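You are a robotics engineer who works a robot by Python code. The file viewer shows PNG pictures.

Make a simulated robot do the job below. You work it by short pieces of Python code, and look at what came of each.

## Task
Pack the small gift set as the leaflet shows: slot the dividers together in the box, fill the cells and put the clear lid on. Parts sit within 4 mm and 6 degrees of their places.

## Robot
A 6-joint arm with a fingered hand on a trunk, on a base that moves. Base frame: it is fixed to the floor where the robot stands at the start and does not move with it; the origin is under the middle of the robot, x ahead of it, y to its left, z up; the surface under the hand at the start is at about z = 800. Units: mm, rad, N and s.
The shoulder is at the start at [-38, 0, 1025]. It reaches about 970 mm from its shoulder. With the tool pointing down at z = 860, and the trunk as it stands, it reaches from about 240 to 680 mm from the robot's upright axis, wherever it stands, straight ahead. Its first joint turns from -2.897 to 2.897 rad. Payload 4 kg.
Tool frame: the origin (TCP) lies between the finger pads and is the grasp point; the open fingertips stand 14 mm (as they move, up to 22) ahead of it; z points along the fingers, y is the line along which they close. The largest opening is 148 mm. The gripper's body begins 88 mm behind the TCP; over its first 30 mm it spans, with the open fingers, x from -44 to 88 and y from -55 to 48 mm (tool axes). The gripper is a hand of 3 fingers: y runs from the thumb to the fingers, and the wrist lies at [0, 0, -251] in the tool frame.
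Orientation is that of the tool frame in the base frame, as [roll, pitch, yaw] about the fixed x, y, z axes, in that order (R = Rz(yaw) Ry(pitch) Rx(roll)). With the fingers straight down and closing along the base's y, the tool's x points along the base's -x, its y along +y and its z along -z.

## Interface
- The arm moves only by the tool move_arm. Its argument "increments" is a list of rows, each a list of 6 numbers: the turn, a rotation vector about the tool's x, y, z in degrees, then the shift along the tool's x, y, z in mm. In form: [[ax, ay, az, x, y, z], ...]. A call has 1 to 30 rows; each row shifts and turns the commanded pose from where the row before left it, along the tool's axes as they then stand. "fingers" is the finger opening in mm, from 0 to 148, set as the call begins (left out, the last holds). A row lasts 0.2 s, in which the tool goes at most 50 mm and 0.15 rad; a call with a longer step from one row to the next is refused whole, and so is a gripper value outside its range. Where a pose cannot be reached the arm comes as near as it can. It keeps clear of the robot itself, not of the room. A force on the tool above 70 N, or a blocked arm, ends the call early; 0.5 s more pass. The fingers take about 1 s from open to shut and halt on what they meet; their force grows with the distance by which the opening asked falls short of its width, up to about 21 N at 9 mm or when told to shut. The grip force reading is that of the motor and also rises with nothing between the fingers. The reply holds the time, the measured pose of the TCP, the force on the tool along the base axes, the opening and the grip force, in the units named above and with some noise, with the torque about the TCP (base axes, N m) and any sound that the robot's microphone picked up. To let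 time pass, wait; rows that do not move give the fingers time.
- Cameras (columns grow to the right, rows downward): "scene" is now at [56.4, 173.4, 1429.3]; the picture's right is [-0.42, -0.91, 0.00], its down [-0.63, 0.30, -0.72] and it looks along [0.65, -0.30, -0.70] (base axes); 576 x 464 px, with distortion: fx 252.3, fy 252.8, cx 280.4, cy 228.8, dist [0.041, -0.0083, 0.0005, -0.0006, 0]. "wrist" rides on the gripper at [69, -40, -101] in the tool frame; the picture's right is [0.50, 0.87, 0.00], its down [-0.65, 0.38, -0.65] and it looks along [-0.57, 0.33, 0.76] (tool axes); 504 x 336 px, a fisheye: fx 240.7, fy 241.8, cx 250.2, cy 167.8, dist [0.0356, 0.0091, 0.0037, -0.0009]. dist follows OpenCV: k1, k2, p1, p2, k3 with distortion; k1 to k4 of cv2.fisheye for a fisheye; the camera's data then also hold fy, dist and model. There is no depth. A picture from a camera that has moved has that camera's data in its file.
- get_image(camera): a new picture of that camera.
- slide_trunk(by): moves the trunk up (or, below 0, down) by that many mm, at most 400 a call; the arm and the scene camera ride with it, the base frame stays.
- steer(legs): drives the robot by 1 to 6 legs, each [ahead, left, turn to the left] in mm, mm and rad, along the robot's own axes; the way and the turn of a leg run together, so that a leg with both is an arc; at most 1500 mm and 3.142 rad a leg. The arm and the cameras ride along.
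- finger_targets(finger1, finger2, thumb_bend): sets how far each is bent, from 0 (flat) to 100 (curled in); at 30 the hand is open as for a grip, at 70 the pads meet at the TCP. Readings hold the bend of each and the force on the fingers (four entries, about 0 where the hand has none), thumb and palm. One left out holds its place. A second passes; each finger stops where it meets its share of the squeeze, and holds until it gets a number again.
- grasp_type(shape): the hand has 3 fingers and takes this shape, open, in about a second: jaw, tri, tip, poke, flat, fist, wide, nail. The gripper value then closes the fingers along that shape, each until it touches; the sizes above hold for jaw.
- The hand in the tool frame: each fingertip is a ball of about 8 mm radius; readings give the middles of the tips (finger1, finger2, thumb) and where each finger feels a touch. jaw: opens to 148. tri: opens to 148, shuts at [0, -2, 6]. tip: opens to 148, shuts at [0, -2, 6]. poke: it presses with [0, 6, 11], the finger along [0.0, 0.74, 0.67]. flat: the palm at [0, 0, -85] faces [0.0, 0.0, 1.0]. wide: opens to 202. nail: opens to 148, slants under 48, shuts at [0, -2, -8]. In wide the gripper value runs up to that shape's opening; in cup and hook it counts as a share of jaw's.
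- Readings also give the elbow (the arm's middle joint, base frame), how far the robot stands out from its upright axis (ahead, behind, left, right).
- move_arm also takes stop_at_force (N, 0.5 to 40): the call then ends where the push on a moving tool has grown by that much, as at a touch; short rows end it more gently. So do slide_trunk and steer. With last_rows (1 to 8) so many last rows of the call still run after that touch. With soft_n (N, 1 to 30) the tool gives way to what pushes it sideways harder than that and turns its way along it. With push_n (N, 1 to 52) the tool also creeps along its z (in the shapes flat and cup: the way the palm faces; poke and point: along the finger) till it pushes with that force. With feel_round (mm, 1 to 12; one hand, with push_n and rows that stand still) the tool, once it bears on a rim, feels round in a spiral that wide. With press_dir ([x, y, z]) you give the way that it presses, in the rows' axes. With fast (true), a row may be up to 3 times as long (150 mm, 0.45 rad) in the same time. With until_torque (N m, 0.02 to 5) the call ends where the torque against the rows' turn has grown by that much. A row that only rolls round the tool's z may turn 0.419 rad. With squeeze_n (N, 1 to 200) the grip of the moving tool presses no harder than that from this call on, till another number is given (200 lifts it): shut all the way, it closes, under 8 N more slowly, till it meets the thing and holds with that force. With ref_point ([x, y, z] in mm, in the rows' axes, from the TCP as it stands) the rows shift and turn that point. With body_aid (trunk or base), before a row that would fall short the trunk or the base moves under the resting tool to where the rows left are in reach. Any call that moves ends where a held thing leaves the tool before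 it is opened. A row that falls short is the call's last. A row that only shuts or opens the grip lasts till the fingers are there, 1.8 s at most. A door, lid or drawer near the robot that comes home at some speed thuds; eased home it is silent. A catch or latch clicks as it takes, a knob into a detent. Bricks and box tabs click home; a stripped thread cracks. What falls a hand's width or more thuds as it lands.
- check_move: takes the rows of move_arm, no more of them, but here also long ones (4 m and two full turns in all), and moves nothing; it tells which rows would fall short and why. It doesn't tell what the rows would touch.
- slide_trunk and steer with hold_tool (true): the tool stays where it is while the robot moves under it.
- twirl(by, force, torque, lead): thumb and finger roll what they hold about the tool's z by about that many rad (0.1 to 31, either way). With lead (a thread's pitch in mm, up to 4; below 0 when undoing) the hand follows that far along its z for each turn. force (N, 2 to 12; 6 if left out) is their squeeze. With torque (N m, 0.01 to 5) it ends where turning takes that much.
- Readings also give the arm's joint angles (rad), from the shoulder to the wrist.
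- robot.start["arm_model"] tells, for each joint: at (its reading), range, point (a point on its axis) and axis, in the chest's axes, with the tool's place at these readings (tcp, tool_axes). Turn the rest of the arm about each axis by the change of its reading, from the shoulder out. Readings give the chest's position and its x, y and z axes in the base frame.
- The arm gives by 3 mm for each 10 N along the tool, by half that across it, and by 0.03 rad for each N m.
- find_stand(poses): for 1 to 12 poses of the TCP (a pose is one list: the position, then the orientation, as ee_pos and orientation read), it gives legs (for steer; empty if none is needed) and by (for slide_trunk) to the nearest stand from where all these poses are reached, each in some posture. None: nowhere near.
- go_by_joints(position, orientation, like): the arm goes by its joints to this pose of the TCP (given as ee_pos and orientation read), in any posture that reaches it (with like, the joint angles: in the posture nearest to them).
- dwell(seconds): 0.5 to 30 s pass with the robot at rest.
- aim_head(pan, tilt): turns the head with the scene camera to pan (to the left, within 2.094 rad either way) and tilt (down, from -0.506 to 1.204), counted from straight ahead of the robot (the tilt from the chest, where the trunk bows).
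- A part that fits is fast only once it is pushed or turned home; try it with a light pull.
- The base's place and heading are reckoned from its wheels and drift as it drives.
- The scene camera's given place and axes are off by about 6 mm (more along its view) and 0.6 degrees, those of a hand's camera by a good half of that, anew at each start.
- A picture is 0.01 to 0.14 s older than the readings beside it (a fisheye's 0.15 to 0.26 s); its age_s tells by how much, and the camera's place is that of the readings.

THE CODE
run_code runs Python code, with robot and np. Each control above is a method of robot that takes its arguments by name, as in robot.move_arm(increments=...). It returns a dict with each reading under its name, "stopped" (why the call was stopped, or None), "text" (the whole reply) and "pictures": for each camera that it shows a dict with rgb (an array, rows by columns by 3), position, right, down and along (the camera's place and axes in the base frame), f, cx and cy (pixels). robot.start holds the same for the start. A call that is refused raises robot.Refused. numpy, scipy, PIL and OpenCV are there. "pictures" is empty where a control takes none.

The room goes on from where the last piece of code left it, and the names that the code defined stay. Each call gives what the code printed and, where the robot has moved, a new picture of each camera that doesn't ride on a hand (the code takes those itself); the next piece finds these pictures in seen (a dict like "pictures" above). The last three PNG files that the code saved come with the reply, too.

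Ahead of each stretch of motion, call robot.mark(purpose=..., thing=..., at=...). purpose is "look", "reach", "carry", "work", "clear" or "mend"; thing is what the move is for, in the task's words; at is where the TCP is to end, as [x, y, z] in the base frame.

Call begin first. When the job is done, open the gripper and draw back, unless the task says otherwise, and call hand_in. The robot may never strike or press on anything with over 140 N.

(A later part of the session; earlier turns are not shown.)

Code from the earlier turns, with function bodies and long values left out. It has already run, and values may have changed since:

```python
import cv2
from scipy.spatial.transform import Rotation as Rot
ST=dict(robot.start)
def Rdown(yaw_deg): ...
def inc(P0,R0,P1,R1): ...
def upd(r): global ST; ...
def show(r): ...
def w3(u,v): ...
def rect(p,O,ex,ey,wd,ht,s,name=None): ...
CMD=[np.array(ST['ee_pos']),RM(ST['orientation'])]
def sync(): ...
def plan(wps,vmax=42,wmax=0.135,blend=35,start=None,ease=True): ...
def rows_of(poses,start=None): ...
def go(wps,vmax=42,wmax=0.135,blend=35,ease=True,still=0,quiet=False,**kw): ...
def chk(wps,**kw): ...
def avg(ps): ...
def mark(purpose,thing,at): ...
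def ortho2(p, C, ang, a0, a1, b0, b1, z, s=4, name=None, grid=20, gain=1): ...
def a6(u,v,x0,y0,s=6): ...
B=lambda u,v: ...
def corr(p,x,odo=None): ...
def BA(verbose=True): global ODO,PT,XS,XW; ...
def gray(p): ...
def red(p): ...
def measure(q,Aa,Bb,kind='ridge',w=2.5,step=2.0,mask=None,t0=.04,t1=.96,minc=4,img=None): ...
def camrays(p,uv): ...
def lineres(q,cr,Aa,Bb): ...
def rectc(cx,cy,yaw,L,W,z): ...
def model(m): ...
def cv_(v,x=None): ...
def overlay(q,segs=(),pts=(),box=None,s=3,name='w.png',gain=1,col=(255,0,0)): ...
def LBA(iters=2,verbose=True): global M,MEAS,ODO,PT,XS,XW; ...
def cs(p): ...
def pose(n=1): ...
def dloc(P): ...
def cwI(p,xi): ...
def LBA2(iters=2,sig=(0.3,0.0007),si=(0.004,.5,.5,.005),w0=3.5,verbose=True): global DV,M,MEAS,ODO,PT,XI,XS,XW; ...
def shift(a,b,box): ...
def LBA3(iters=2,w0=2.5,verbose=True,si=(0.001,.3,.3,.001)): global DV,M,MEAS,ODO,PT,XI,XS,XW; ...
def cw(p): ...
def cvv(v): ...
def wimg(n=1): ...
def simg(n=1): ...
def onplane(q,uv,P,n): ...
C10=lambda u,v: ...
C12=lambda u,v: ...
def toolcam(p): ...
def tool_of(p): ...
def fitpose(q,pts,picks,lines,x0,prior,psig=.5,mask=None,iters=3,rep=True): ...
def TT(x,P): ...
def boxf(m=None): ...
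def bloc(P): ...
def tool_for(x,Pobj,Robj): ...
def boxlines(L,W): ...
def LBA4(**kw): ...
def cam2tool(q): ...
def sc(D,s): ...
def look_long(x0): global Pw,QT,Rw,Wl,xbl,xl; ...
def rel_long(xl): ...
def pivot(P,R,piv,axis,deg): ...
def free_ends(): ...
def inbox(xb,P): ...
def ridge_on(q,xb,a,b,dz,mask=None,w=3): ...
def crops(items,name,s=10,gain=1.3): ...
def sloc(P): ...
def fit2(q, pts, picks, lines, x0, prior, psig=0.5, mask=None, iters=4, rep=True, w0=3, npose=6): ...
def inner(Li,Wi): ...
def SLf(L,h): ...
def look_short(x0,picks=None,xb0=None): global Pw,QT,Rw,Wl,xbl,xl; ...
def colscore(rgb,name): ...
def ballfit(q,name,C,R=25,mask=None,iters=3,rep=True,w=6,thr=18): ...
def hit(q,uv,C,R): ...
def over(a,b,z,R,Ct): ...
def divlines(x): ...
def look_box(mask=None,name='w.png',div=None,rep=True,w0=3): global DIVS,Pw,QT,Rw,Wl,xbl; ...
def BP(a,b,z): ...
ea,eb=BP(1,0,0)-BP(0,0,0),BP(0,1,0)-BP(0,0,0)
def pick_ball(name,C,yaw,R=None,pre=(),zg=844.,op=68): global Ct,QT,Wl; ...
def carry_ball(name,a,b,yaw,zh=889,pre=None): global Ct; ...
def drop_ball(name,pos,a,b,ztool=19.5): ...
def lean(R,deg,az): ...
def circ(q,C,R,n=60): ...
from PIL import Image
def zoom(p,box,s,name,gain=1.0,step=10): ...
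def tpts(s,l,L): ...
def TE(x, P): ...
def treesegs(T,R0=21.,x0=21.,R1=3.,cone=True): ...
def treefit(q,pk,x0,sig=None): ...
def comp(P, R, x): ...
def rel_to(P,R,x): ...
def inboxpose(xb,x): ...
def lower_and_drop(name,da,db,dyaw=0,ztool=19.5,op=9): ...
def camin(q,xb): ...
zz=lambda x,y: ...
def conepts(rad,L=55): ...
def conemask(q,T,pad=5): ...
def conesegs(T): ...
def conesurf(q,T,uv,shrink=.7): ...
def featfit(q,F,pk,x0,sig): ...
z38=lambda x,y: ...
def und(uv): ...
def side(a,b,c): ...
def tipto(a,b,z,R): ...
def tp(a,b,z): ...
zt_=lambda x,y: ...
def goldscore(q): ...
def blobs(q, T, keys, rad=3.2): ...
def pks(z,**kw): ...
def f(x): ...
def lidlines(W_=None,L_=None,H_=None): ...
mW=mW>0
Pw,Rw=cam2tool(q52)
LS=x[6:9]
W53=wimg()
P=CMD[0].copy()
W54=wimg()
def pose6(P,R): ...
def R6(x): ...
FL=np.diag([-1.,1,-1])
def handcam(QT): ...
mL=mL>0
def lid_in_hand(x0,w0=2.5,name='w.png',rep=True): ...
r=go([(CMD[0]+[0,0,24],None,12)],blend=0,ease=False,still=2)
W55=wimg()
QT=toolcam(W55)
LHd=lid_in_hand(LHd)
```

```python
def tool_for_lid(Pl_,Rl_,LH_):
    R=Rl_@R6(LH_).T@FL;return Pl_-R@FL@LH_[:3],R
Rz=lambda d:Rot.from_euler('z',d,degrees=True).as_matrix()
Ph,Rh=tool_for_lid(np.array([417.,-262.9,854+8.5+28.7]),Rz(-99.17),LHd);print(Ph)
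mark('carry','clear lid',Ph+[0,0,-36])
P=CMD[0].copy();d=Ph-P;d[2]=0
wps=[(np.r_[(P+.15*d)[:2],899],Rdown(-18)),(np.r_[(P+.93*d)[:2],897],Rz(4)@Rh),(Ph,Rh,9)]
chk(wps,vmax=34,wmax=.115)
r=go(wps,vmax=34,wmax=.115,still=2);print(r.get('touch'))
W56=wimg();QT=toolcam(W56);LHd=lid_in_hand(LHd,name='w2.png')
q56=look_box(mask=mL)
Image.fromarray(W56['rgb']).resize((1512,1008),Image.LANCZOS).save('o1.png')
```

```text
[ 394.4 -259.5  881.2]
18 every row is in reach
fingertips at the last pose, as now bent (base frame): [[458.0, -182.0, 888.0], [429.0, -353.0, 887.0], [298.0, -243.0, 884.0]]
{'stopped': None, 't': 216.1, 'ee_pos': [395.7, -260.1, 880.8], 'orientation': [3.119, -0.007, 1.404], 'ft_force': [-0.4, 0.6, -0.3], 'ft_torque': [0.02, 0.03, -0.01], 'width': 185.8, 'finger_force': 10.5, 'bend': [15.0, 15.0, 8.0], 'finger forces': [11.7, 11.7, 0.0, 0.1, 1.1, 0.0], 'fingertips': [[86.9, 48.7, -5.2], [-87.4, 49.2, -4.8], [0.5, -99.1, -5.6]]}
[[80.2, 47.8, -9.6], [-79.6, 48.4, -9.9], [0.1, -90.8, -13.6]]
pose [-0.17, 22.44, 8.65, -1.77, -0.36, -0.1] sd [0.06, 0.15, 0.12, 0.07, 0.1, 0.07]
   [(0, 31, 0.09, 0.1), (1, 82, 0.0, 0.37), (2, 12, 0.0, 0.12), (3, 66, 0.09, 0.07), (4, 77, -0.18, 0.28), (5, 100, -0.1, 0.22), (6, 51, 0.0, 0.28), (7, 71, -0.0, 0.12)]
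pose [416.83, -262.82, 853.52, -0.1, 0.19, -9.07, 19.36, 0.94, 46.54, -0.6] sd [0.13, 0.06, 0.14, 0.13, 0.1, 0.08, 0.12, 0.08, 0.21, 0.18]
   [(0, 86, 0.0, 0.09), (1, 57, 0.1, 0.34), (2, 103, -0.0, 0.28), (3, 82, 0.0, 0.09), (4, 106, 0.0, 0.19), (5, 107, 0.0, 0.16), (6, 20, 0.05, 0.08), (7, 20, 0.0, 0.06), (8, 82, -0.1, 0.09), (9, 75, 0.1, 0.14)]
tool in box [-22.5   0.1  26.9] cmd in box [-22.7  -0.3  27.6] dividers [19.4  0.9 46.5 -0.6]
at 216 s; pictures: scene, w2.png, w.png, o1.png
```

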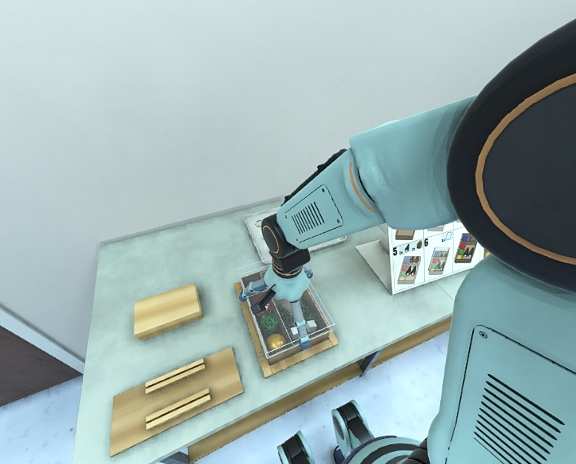

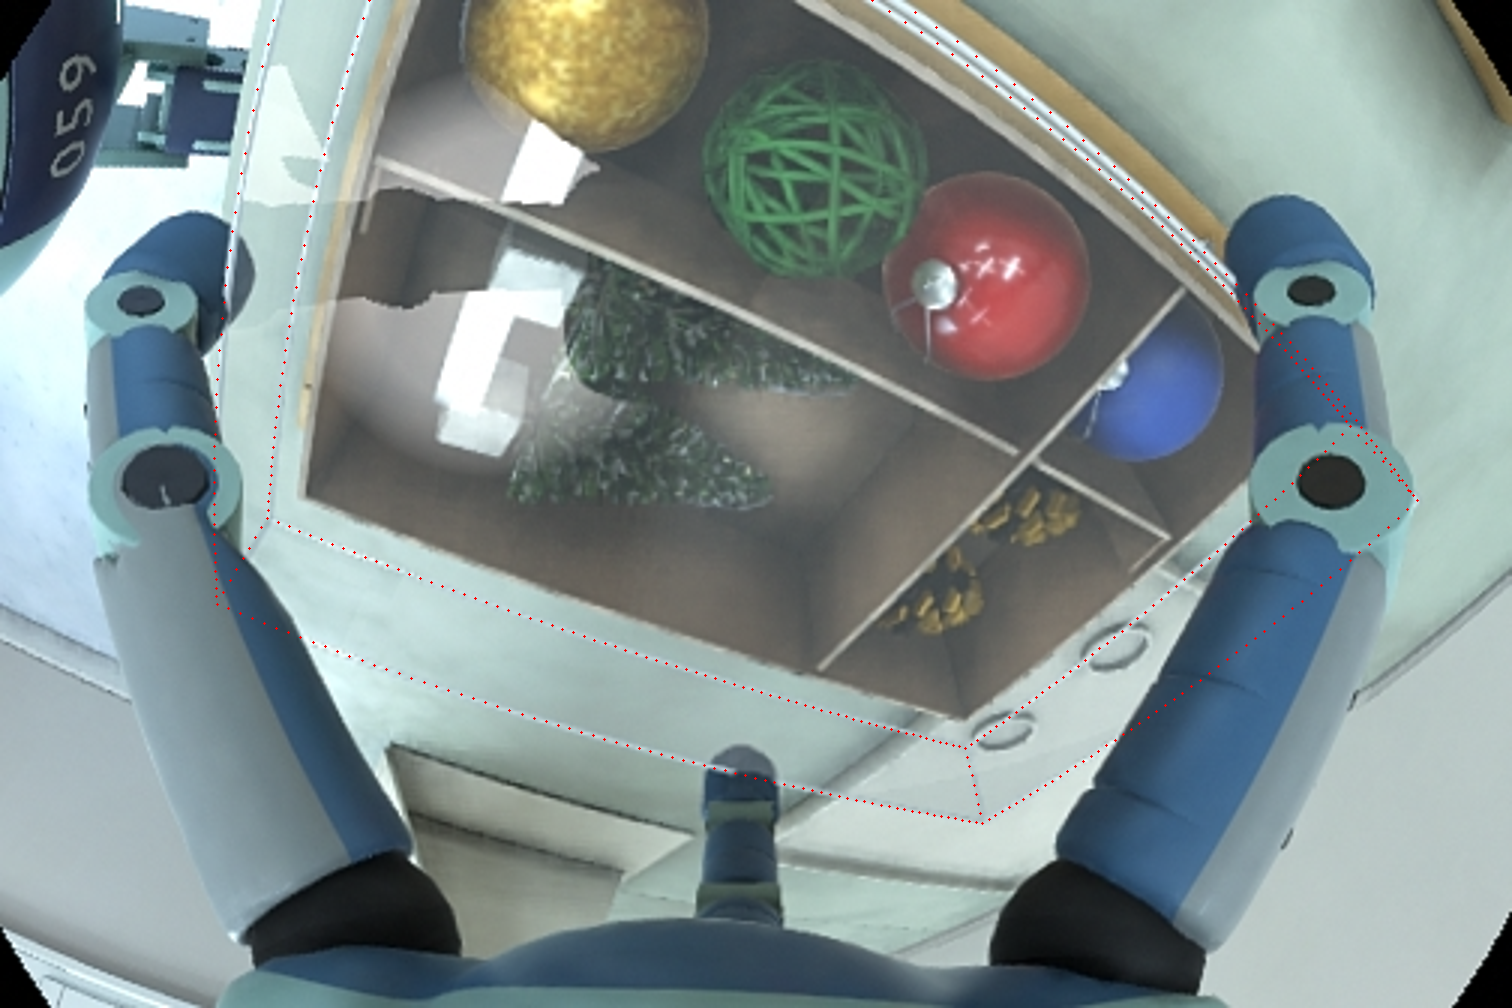

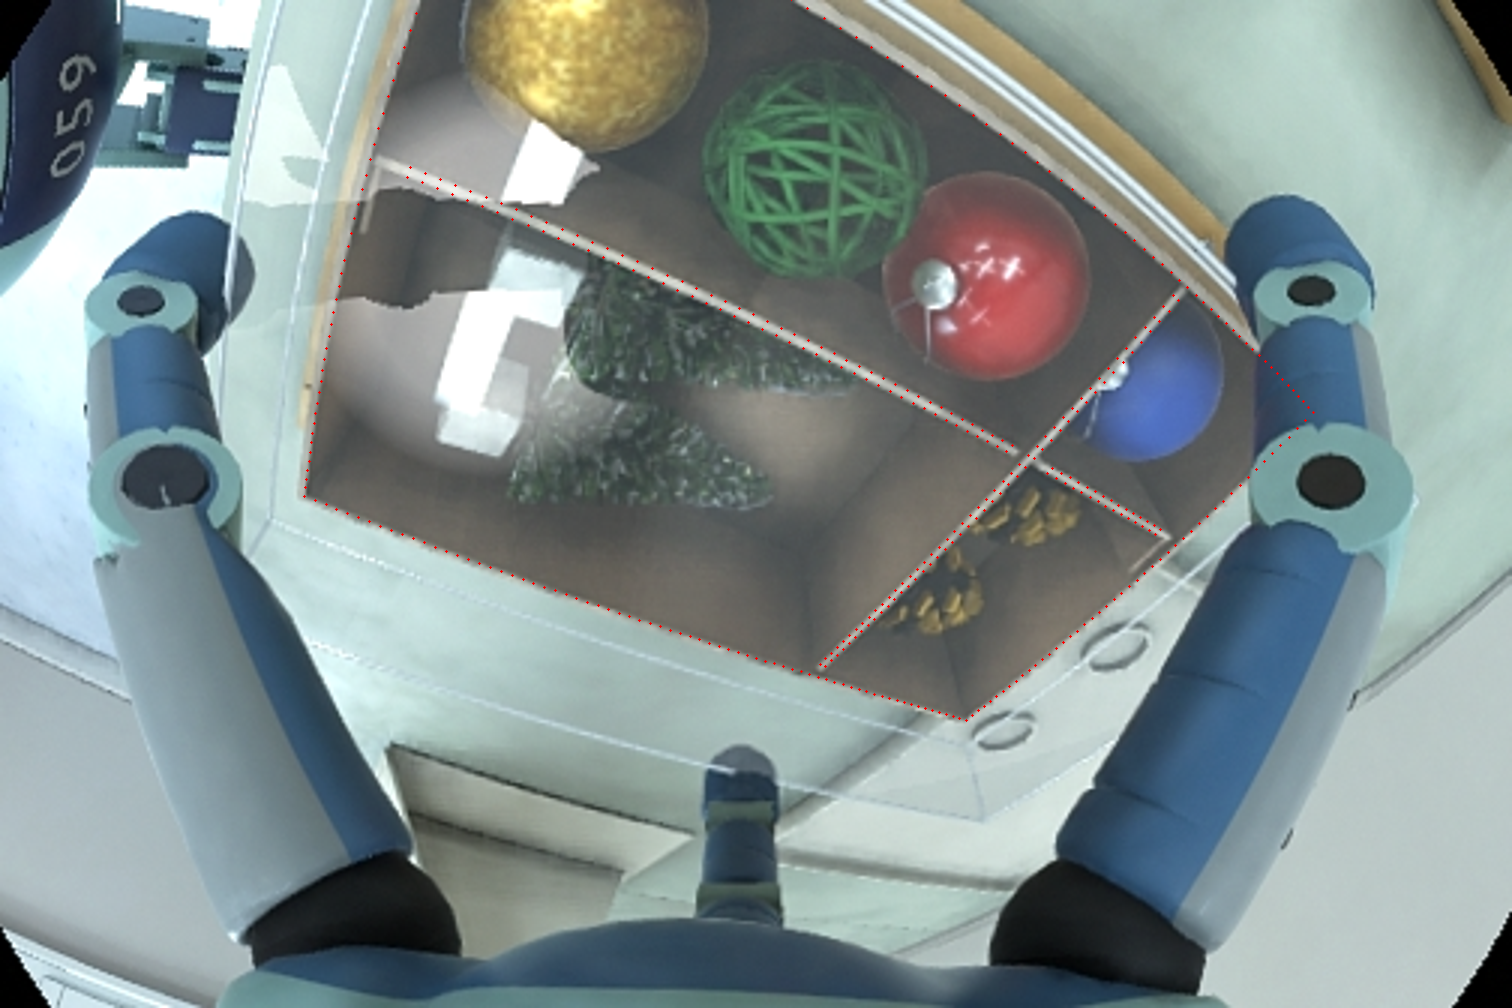

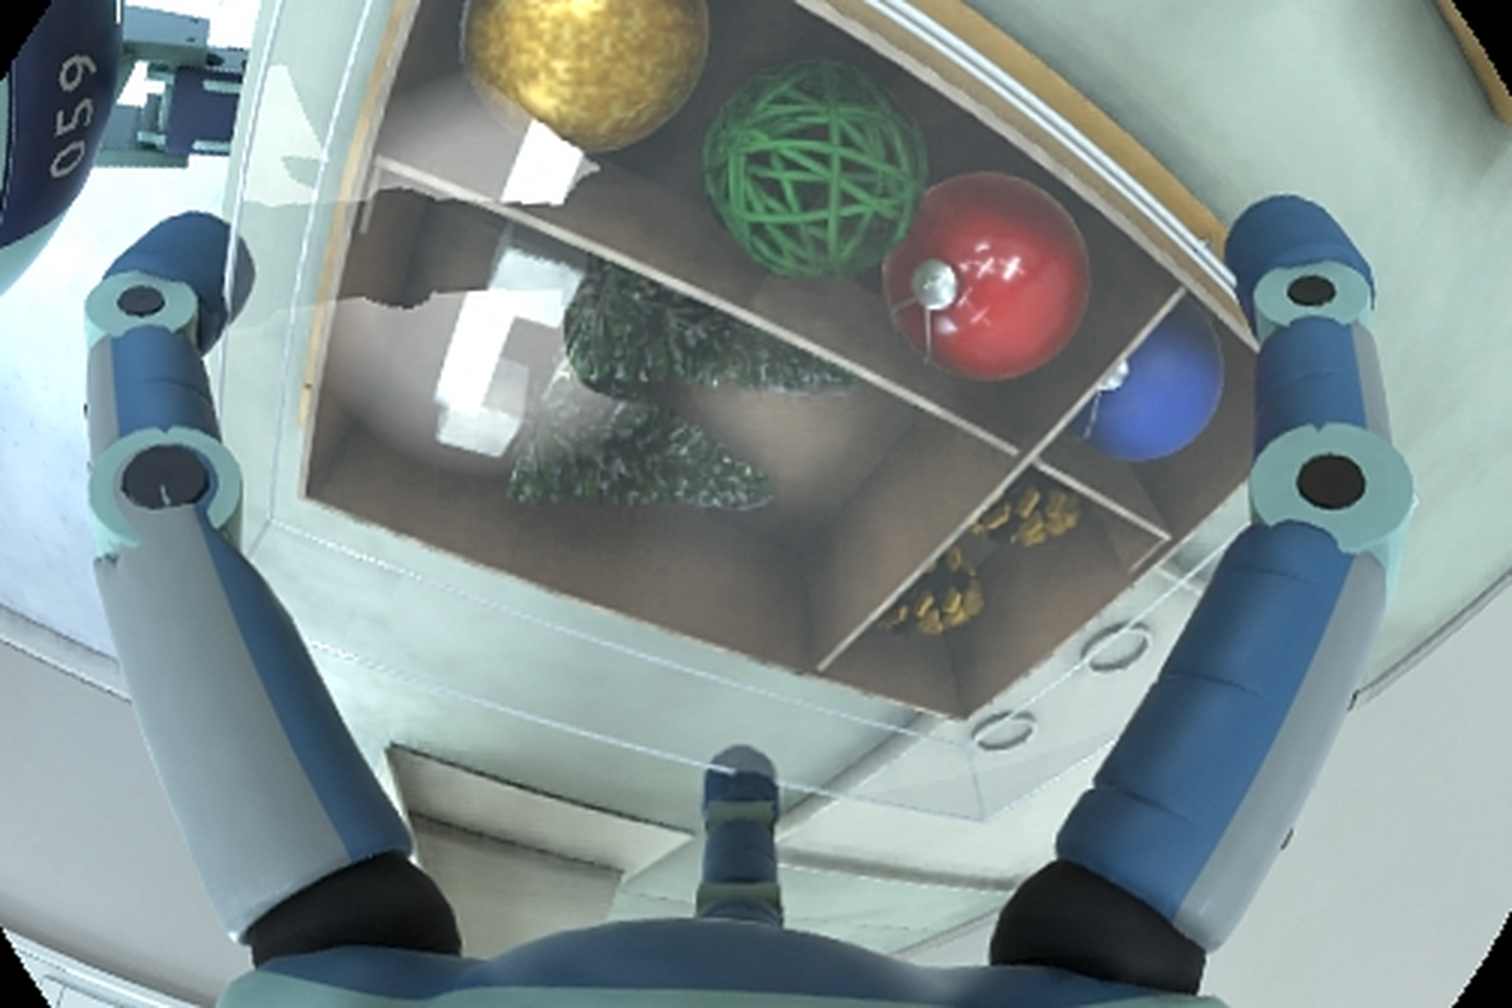

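```python
def lid_in_box():
    Rl_=Rw@FL@R6(LHd);Pl_=Pw+Rw@FL@LHd[:3]
    Rb_=R6(xbl);Rr=Rb_.T@Rl_@Rz(90);p=Rb_.T@(Pl_-xbl[:3])
    cs_=[p+Rr@np.array([sa*LS[1]/2,sb*LS[0]/2,-LS[2]]) for sa in (-1,1) for sb in (-1,1)]
    e=np.degrees(Rot.from_matrix(Rr).as_rotvec());print('lid in box',p,e,'skirt corners',np.round(cs_,1).tolist());return p,e,Pl_,Rl_
p,e,Pl_,Rl_=lid_in_box()
```

```text
lid in box [-0.3 -0.  36.1] [ 0.2  0.2 -0.6] skirt corners [[-114.4, -77.9, 7.6], [-112.6, 80.6, 8.2], [111.9, -80.4, 6.7], [113.6, 78.1, 7.4]]
at 216 s; pictures: none, as the robot has not moved
```

```python
dR=Rot.from_rotvec(np.radians([0,0,.55])).as_matrix();dR=Rot.from_rotvec(np.radians(-.15*ea-.2*eb)).as_matrix()@dR
Rn_=dR@CMD[1];Pn=CMD[0]+(Pl_+dR@(Pw-Pl_)-Pw)+.3*ea
mark('carry','clear lid',Pn+[0,0,-35])
z0=ST['ee_pos'][2]
r=go([(Pn+[0,0,-3],Rn_,3),(Pn+[0,0,-11],Rn_,2.7),(Pn+[0,0,-31],Rn_,4.5),(Pn+[0,0,-37],Rn_,2)],blend=0,ease=False,stop_at_force=2.5)
print('went down',z0-r['ee_pos'][2],[l for l in r['text'].split('\n') if 'sound' in l.lower() or 'stop' in l.lower() or 'hear' in l.lower()])
r=go([],still=1)
W57=wimg();QT=toolcam(W57);LHd=lid_in_hand(LHd,name='w2.png')
q57=look_box(mask=mL);lid_in_box();
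Image.fromarray(W57['rgb']).resize((1512,1008),Image.LANCZOS).save('o1.png')
```

```text
{'stopped': "stopped in row 12: the force on the tool changed by as much as was asked; the commanded pose now lies on the row's line, as far along as the tool got", 't': 219.2, 'ee_pos': [394.6, -259.4, 845.0], 'orientation': [3.108, -0.004, 1.412], 'ft_force': [0.2, -0.4, 1.1], 'ft_torque': [0.04, -0.03, 0.0], 'width': 187.4, 'finger_force': 9.8, 'bend': [15.0, 15.0, 8.0], 'finger forces': [11.0, 10.9, 0.1, 0.1, 1.0, 0.1], 'fingertips': [[85.9, 48.5, -6.0], [-87.3, 49.1, -6.6], [0.5, -99.1, -5.6]]}
t: 219.2
ee_pos: [394.6, -259.4, 845.0]
orientation: [3.108, -0.004, 1.412]
ft_force: [0.2, -0.4, 1.1]
ft_torque: [0.04, -0.03, 0.0]
width: 187.4
finger_force: 9.8
shape: wide
bend: [15.0, 15.0, 8.0]
finger forces: [11.0, 10.9, 0.1, 0.1, 1.0, 0.1]
fingertips: [[85.9, 48.5, -6.0], [-87.3, 49.1, -6.6], [0.5, -99.1, -5.6]]
touch: [[79.8, 47.8, -9.7], [-79.8, 48.6, -11.3], [-0.3, -90.6, -13.5]]
joint angles: [-0.117, 0.11, 0.0, 2.295, -0.047, 0.515, 0.195]
elbow: [174.3, -264.9, 1373.0]
joints allow a turn about the tool's z of: [2.793, -3.142]
trunk travel left (down, up): [-175.0, 142.0]
robot x, y, heading: [69.2, -261.0, -0.118]
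stands out: [391.0, 313.0, 359.0, 260.0]
chest position: [-1.5, -252.2, 1030.1]
chest axes: [[0.9753, -0.117, -0.1874], [0.1192, 0.9929, 0.0], [0.1861, -0.0223, 0.9823]]
head pan, tilt: [-0.438, 0.77]
stops so far: 1
stopped in row 12: the force on the tool changed by as much as was asked; the commanded pose now lies on the row's line, as far along as the tool got
went down 35.799999999999955 ['stops so far: 1', "stopped in row 12: the force on the tool changed by as much as was asked; the commanded pose now lies on the row's line, as far along as the tool got"]
{'stopped': None, 't': 219.4, 'ee_pos': [394.6, -259.4, 844.9], 'orientation': [3.108, -0.004, 1.412], 'ft_force': [-0.2, 0.4, 1.2], 'ft_torque': [0.01, -0.02, 0.0], 'width': 187.4, 'finger_force': 10.3, 'bend': [15.0, 15.0, 8.0], 'finger forces': [11.2, 11.0, 0.0, 0.0, 1.1, 0.1], 'fingertips': [[85.9, 48.5, -6.0], [-87.3, 49.1, -6.6], [0.5, -99.1, -5.6]]}
pose [-0.05, 22.19, 8.54, -1.84, -0.69, -0.1] sd [0.07, 0.19, 0.18, 0.07, 0.15, 0.08]
   [(0, 31, -0.09, 0.06), (1, 69, 0.1, 0.33), (2, 16, -0.05, 0.22), (3, 67, 0.0, 0.08), (4, 4, 0.62, 0.41), (5, 11, -0.09, 0.39), (7, 72, 0.1, 0.12)]
pose [416.35, -262.1, 854.21, 0.01, 0.12, -9.28, 19.47, 1.04, 46.68, -0.44] sd [0.17, 0.06, 0.18, 0.16, 0.07, 0.09, 0.2, 0.1, 0.4, 0.27]
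   [(0, 85, 0.0, 0.2), (1, 23, 0.1, 0.26), (2, 96, -0.0, 0.26), (3, 41, 0.01, 0.2), (4, 122, 0.0, 0.16), (5, 125, 0.0, 0.14), (6, 14, 0.0, 0.11), (7, 14, 0.0, 0.05), (8, 87, -0.1, 0.07), (9, 82, 0.1, 0.19)]
tool in box [-22.4   0.2  -8.2] cmd in box [-21.9  -0.8  -9.3] dividers [19.5  1.  46.7 -0.4]
lid in box [-0.5  0.2  1.2] [-0.4 -0.3  0. ] skirt corners [[-113.5, -79.3, -27.5], [-113.6, 79.2, -28.6], [112.8, -79.1, -26.4], [112.7, 79.3, -27.5]]
at 219 s; pictures: scene, w2.png, w.png, o1.png
```

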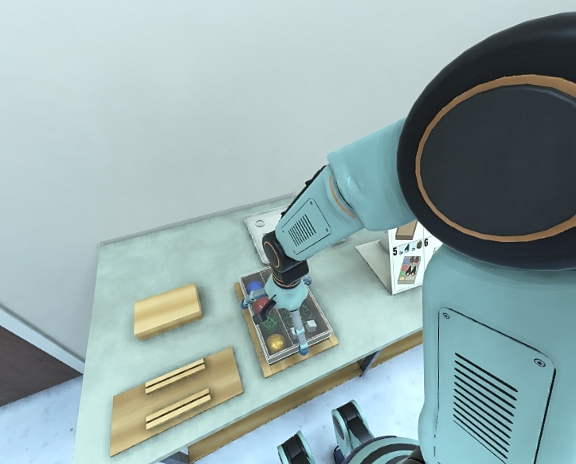

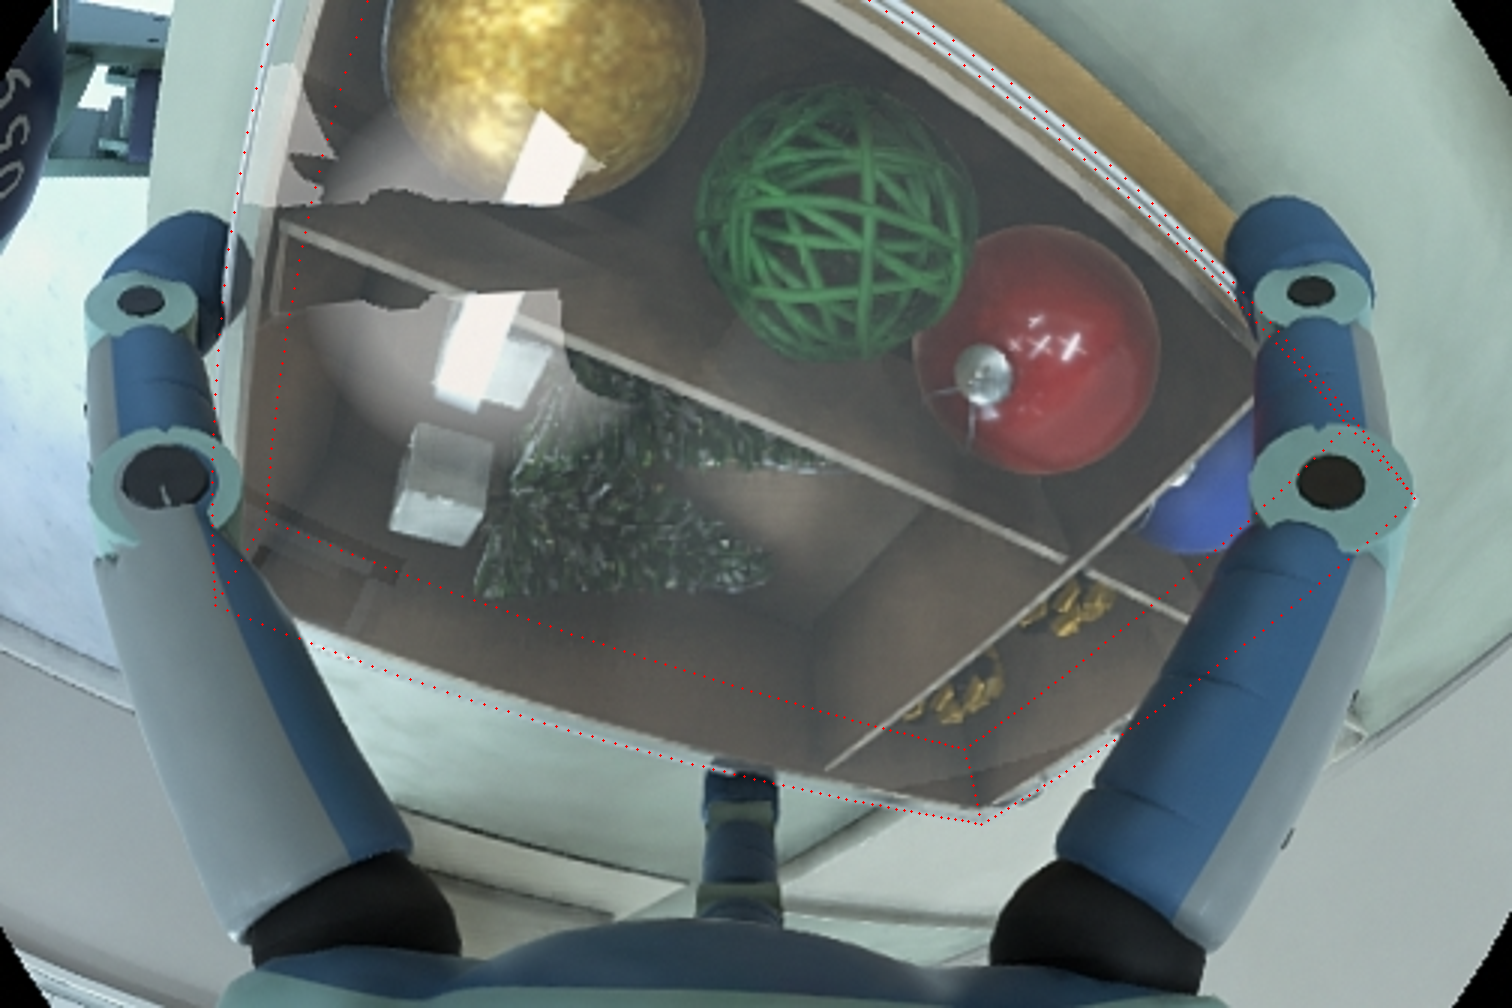

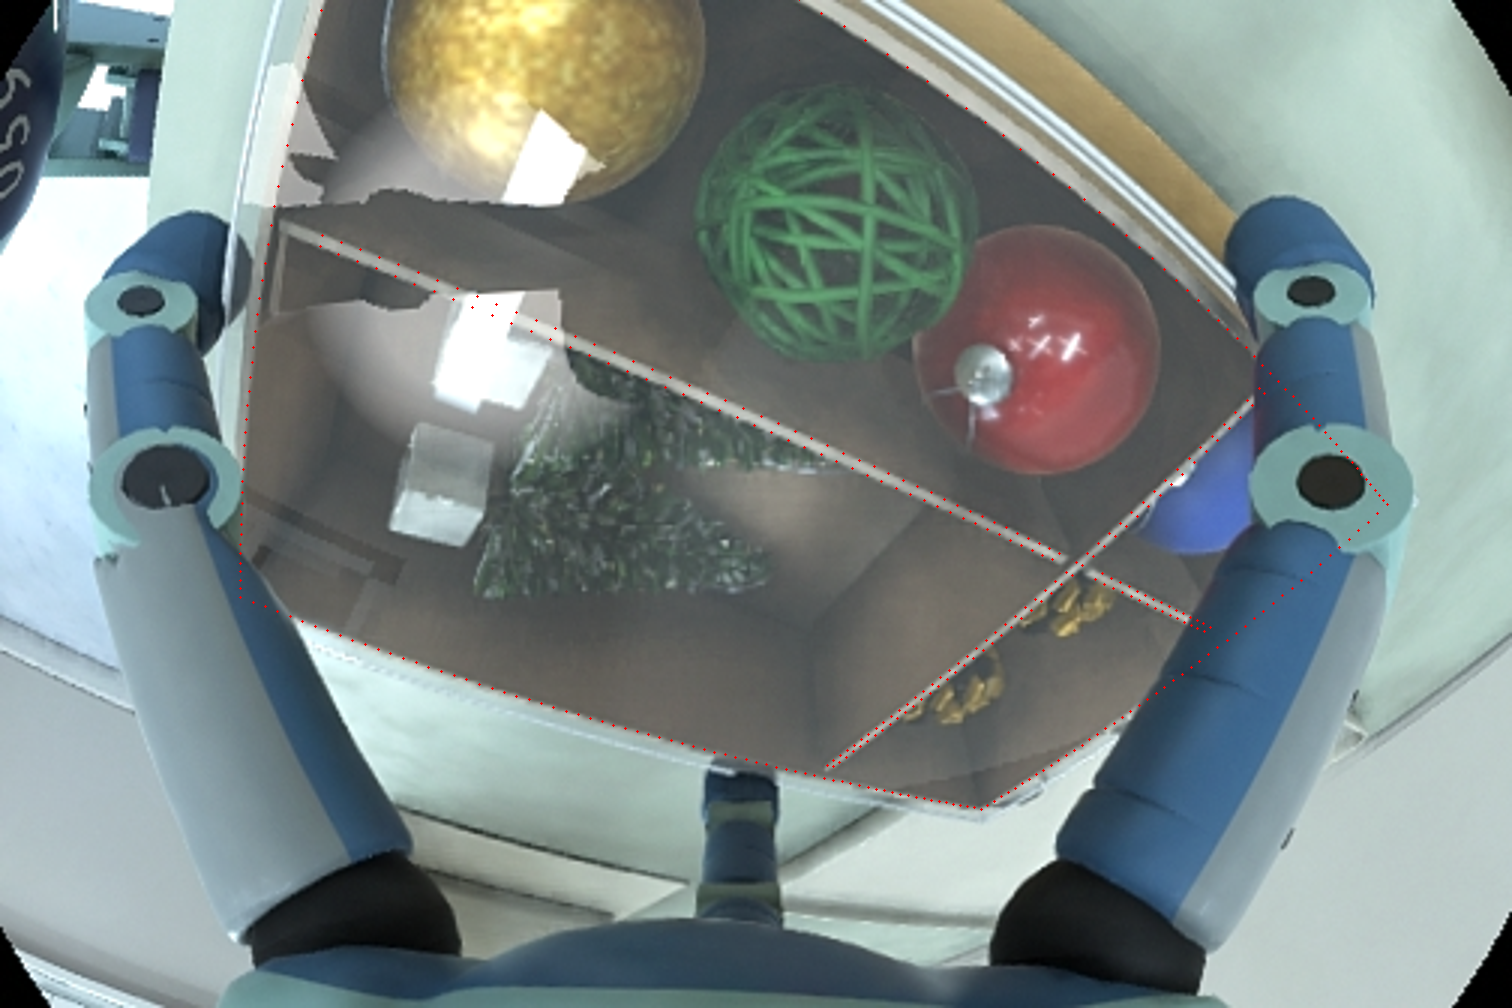

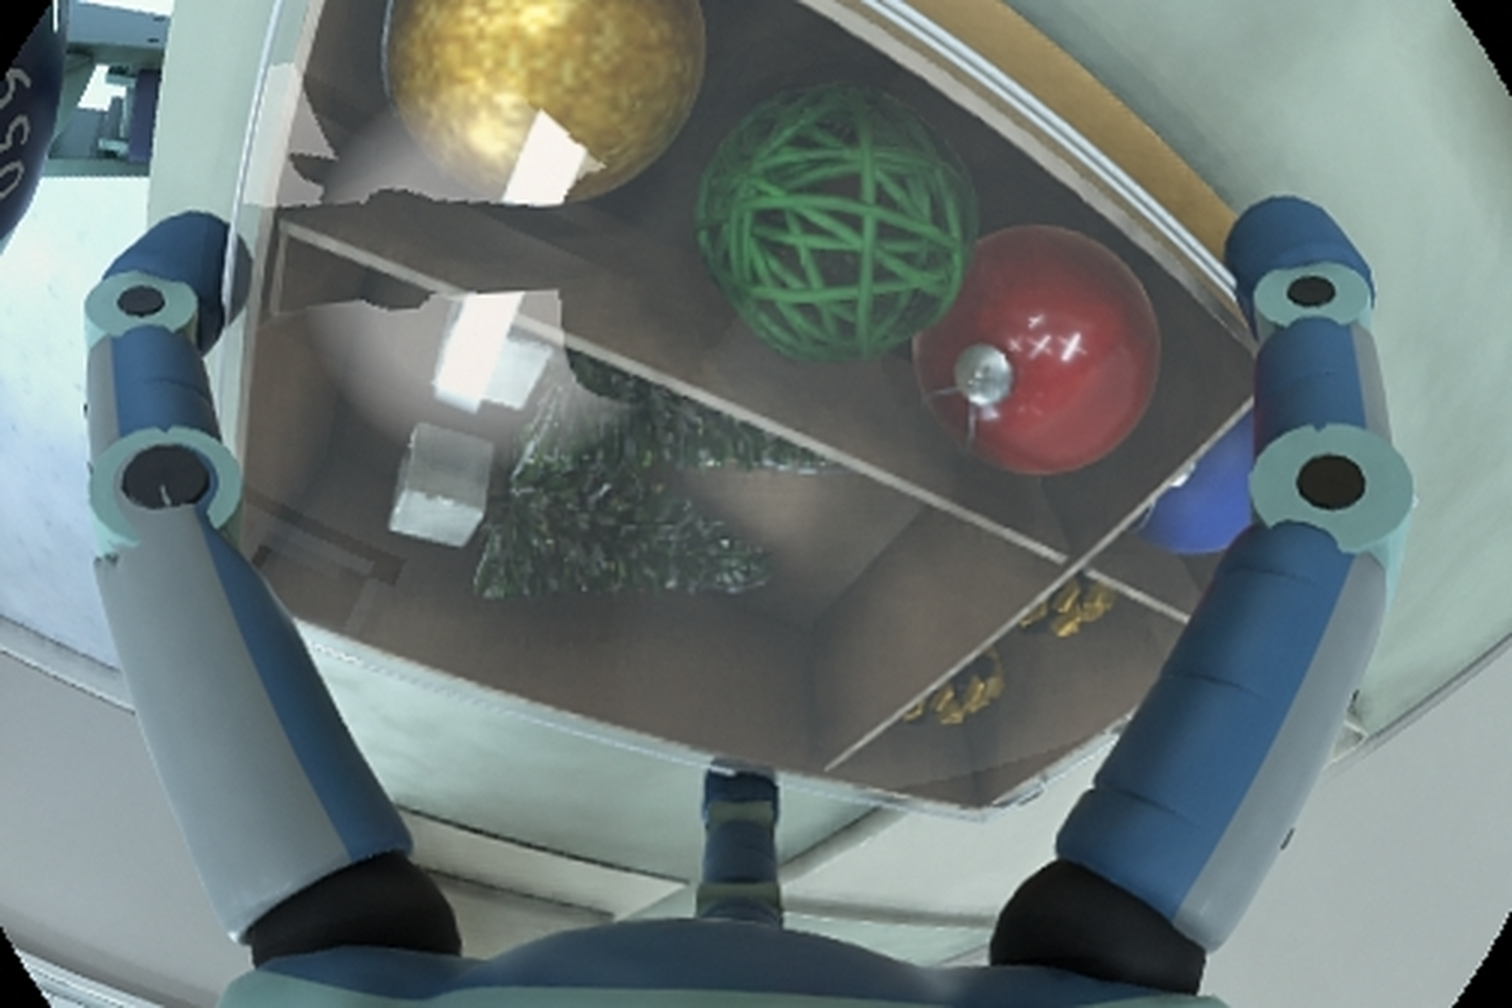

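```python
mark('work','clear lid',CMD[0]+[0,0,-3])
r=go([],still=6,push_n=15)
print(r['text'])
W58=wimg();QT=toolcam(W58);LHd=lid_in_hand(LHd,name=None,rep=False);print(LHd)
q58=look_box(mask=mL,rep=False);lid_in_box();
```

```text
{'stopped': None, 't': 220.8, 'ee_pos': [396.2, -260.2, 841.2], 'orientation': [3.092, -0.006, 1.412], 'ft_force': [-1.8, 0.7, 11.7], 'ft_torque': [-0.09, -0.53, -0.03], 'width': 187.5, 'finger_force': 10.0, 'bend': [14.0, 14.0, 8.0], 'finger forces': [11.5, 11.3, 0.0, 0.0, 0.9, 0.0], 'fingertips': [[87.3, 50.8, -5.9], [-88.2, 50.5, -7.2], [-0.4, -99.1, -6.3]]}
t: 220.8
ee_pos: [396.2, -260.2, 841.2]
orientation: [3.092, -0.006, 1.412]
ft_force: [-1.8, 0.7, 11.7]
mean force: [-1.23, 0.23, 8.76]
ft_torque: [-0.09, -0.53, -0.03]
width: 187.5
finger_force: 10.0
shape: wide
bend: [14.0, 14.0, 8.0]
finger forces: [11.5, 11.3, 0.0, 0.0, 0.9, 0.0]
fingertips: [[87.3, 50.8, -5.9], [-88.2, 50.5, -7.2], [-0.4, -99.1, -6.3]]
touch: [[80.5, 50.0, -12.8], [-80.2, 49.2, -13.7], [-0.6, -91.2, -18.6]]
joint angles: [-0.117, 0.117, 0.0, 2.307, -0.054, 0.482, 0.201]
elbow: [177.1, -263.6, 1371.1]
joints allow a turn about the tool's z of: [2.793, -3.142]
trunk travel left (down, up): [-175.0, 142.0]
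robot x, y, heading: [69.2, -261.0, -0.118]
stands out: [392.0, 313.0, 359.0, 260.0]
chest position: [-0.9, -252.3, 1030.8]
chest axes: [[0.9754, -0.117, -0.1868], [0.1191, 0.9929, 0.0], [0.1855, -0.0223, 0.9824]]
head pan, tilt: [-0.438, 0.77]
stops so far: 1
[-0.2 22.   8.1 -2.7 -0.6  0. ]
tool in box [-22.    0.2 -11.6] cmd in box [-22.8  -0.6  -7.7] dividers [19.   1.  47.3 -0.5]
lid in box [-0.4  0.4 -2.4] [-0.2 -0.2  0.1] skirt corners [[-113.3, -79.1, -31.2], [-113.6, 79.3, -31.8], [113.0, -78.7, -30.3], [112.7, 79.8, -30.9]]
at 221 s; pictures: scene, w.png
```

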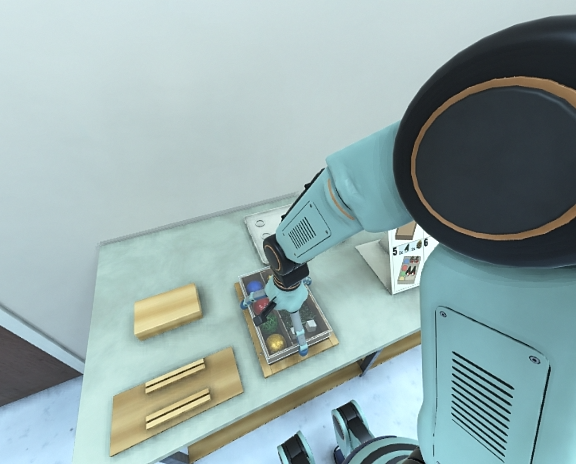

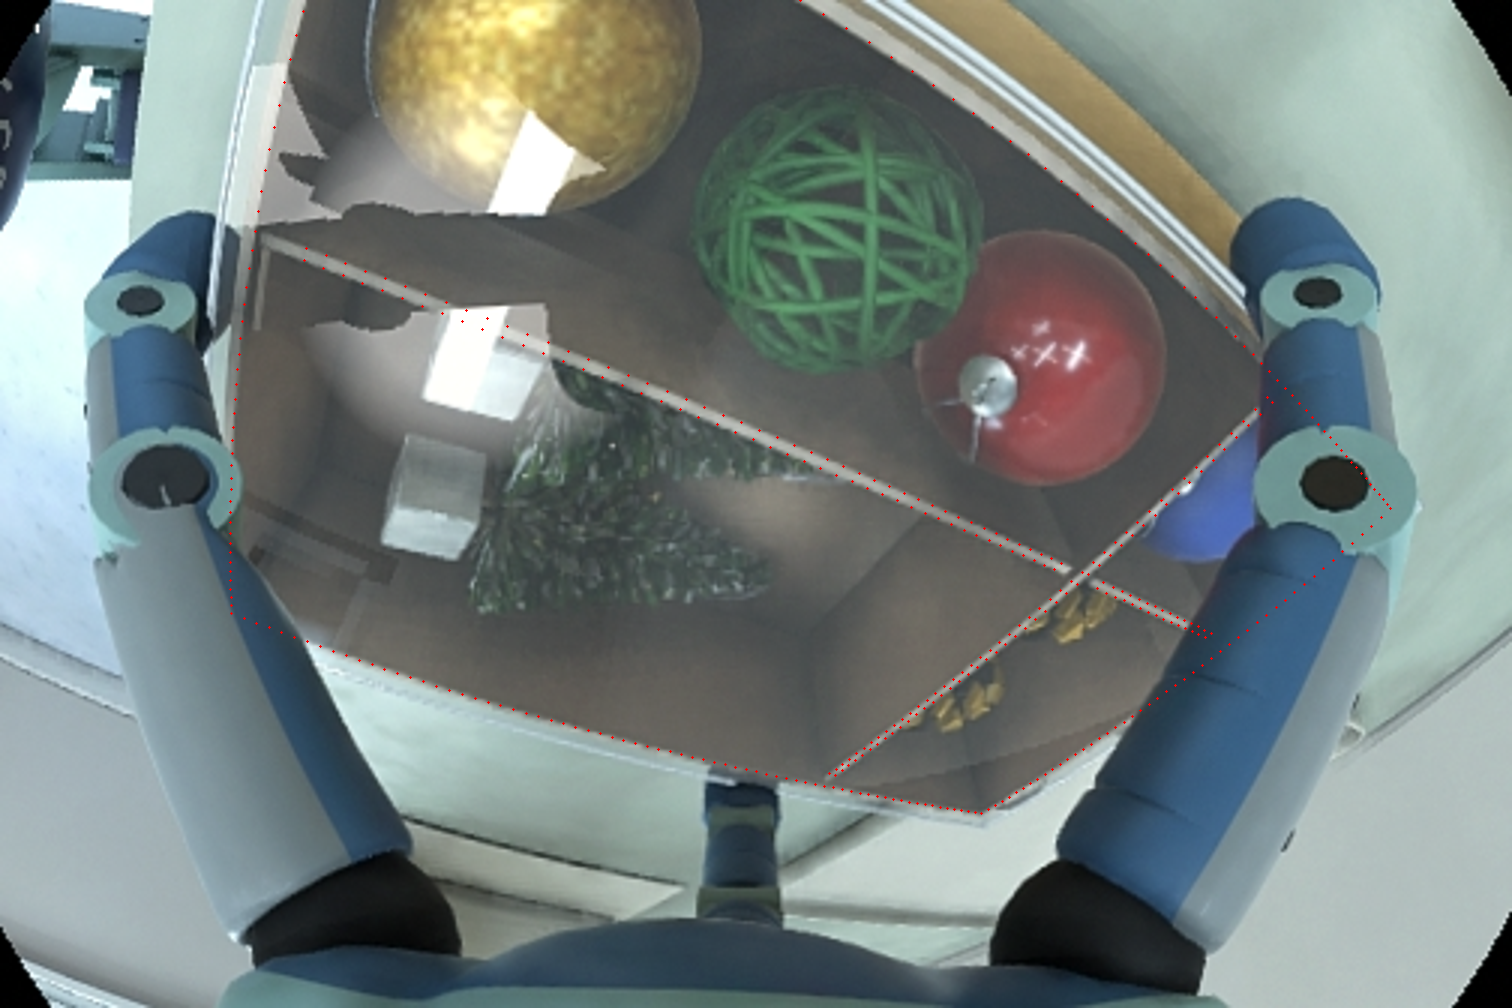

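```python
CMD[0]=CMD[0]+[0,0,-7.3]   # the push crept the commanded pose down by about this much
mark('clear','clear lid',CMD[0]+[0,0,120])
r=go([(CMD[0]+[0,0,6],None,3)],ease=False,blend=0,still=3,fingers=202);print(r.get('touch'))
W59=wimg();QT=toolcam(W59);q59=look_box(mask=mW,rep=False)
Image.fromarray(W59['rgb']).resize((1512,1008),Image.LANCZOS).save('w2.png')
```

```text
{'stopped': None, 't': 222.1, 'ee_pos': [395.4, -259.4, 841.0], 'orientation': [3.109, -0.002, 1.412], 'ft_force': [-1.2, 0.6, -0.3], 'ft_torque': [0.03, 0.0, 0.0], 'width': 201.4, 'finger_force': 0.1, 'bend': [6.0, 4.0, 0.0], 'finger forces': [0.1, 0.1, 0.0, 0.1, 0.0, 0.0], 'fingertips': [[95.2, 54.1, -11.2], [-96.1, 54.5, -12.5], [0.7, -109.2, -12.9]]}
None
tool in box [-22.6   0.1 -12. ] cmd in box [-22.8  -0.1  -9.5] dividers [19.3  0.9 46.8 -0.5]
at 222 s; pictures: scene, w.png, w2.png
```

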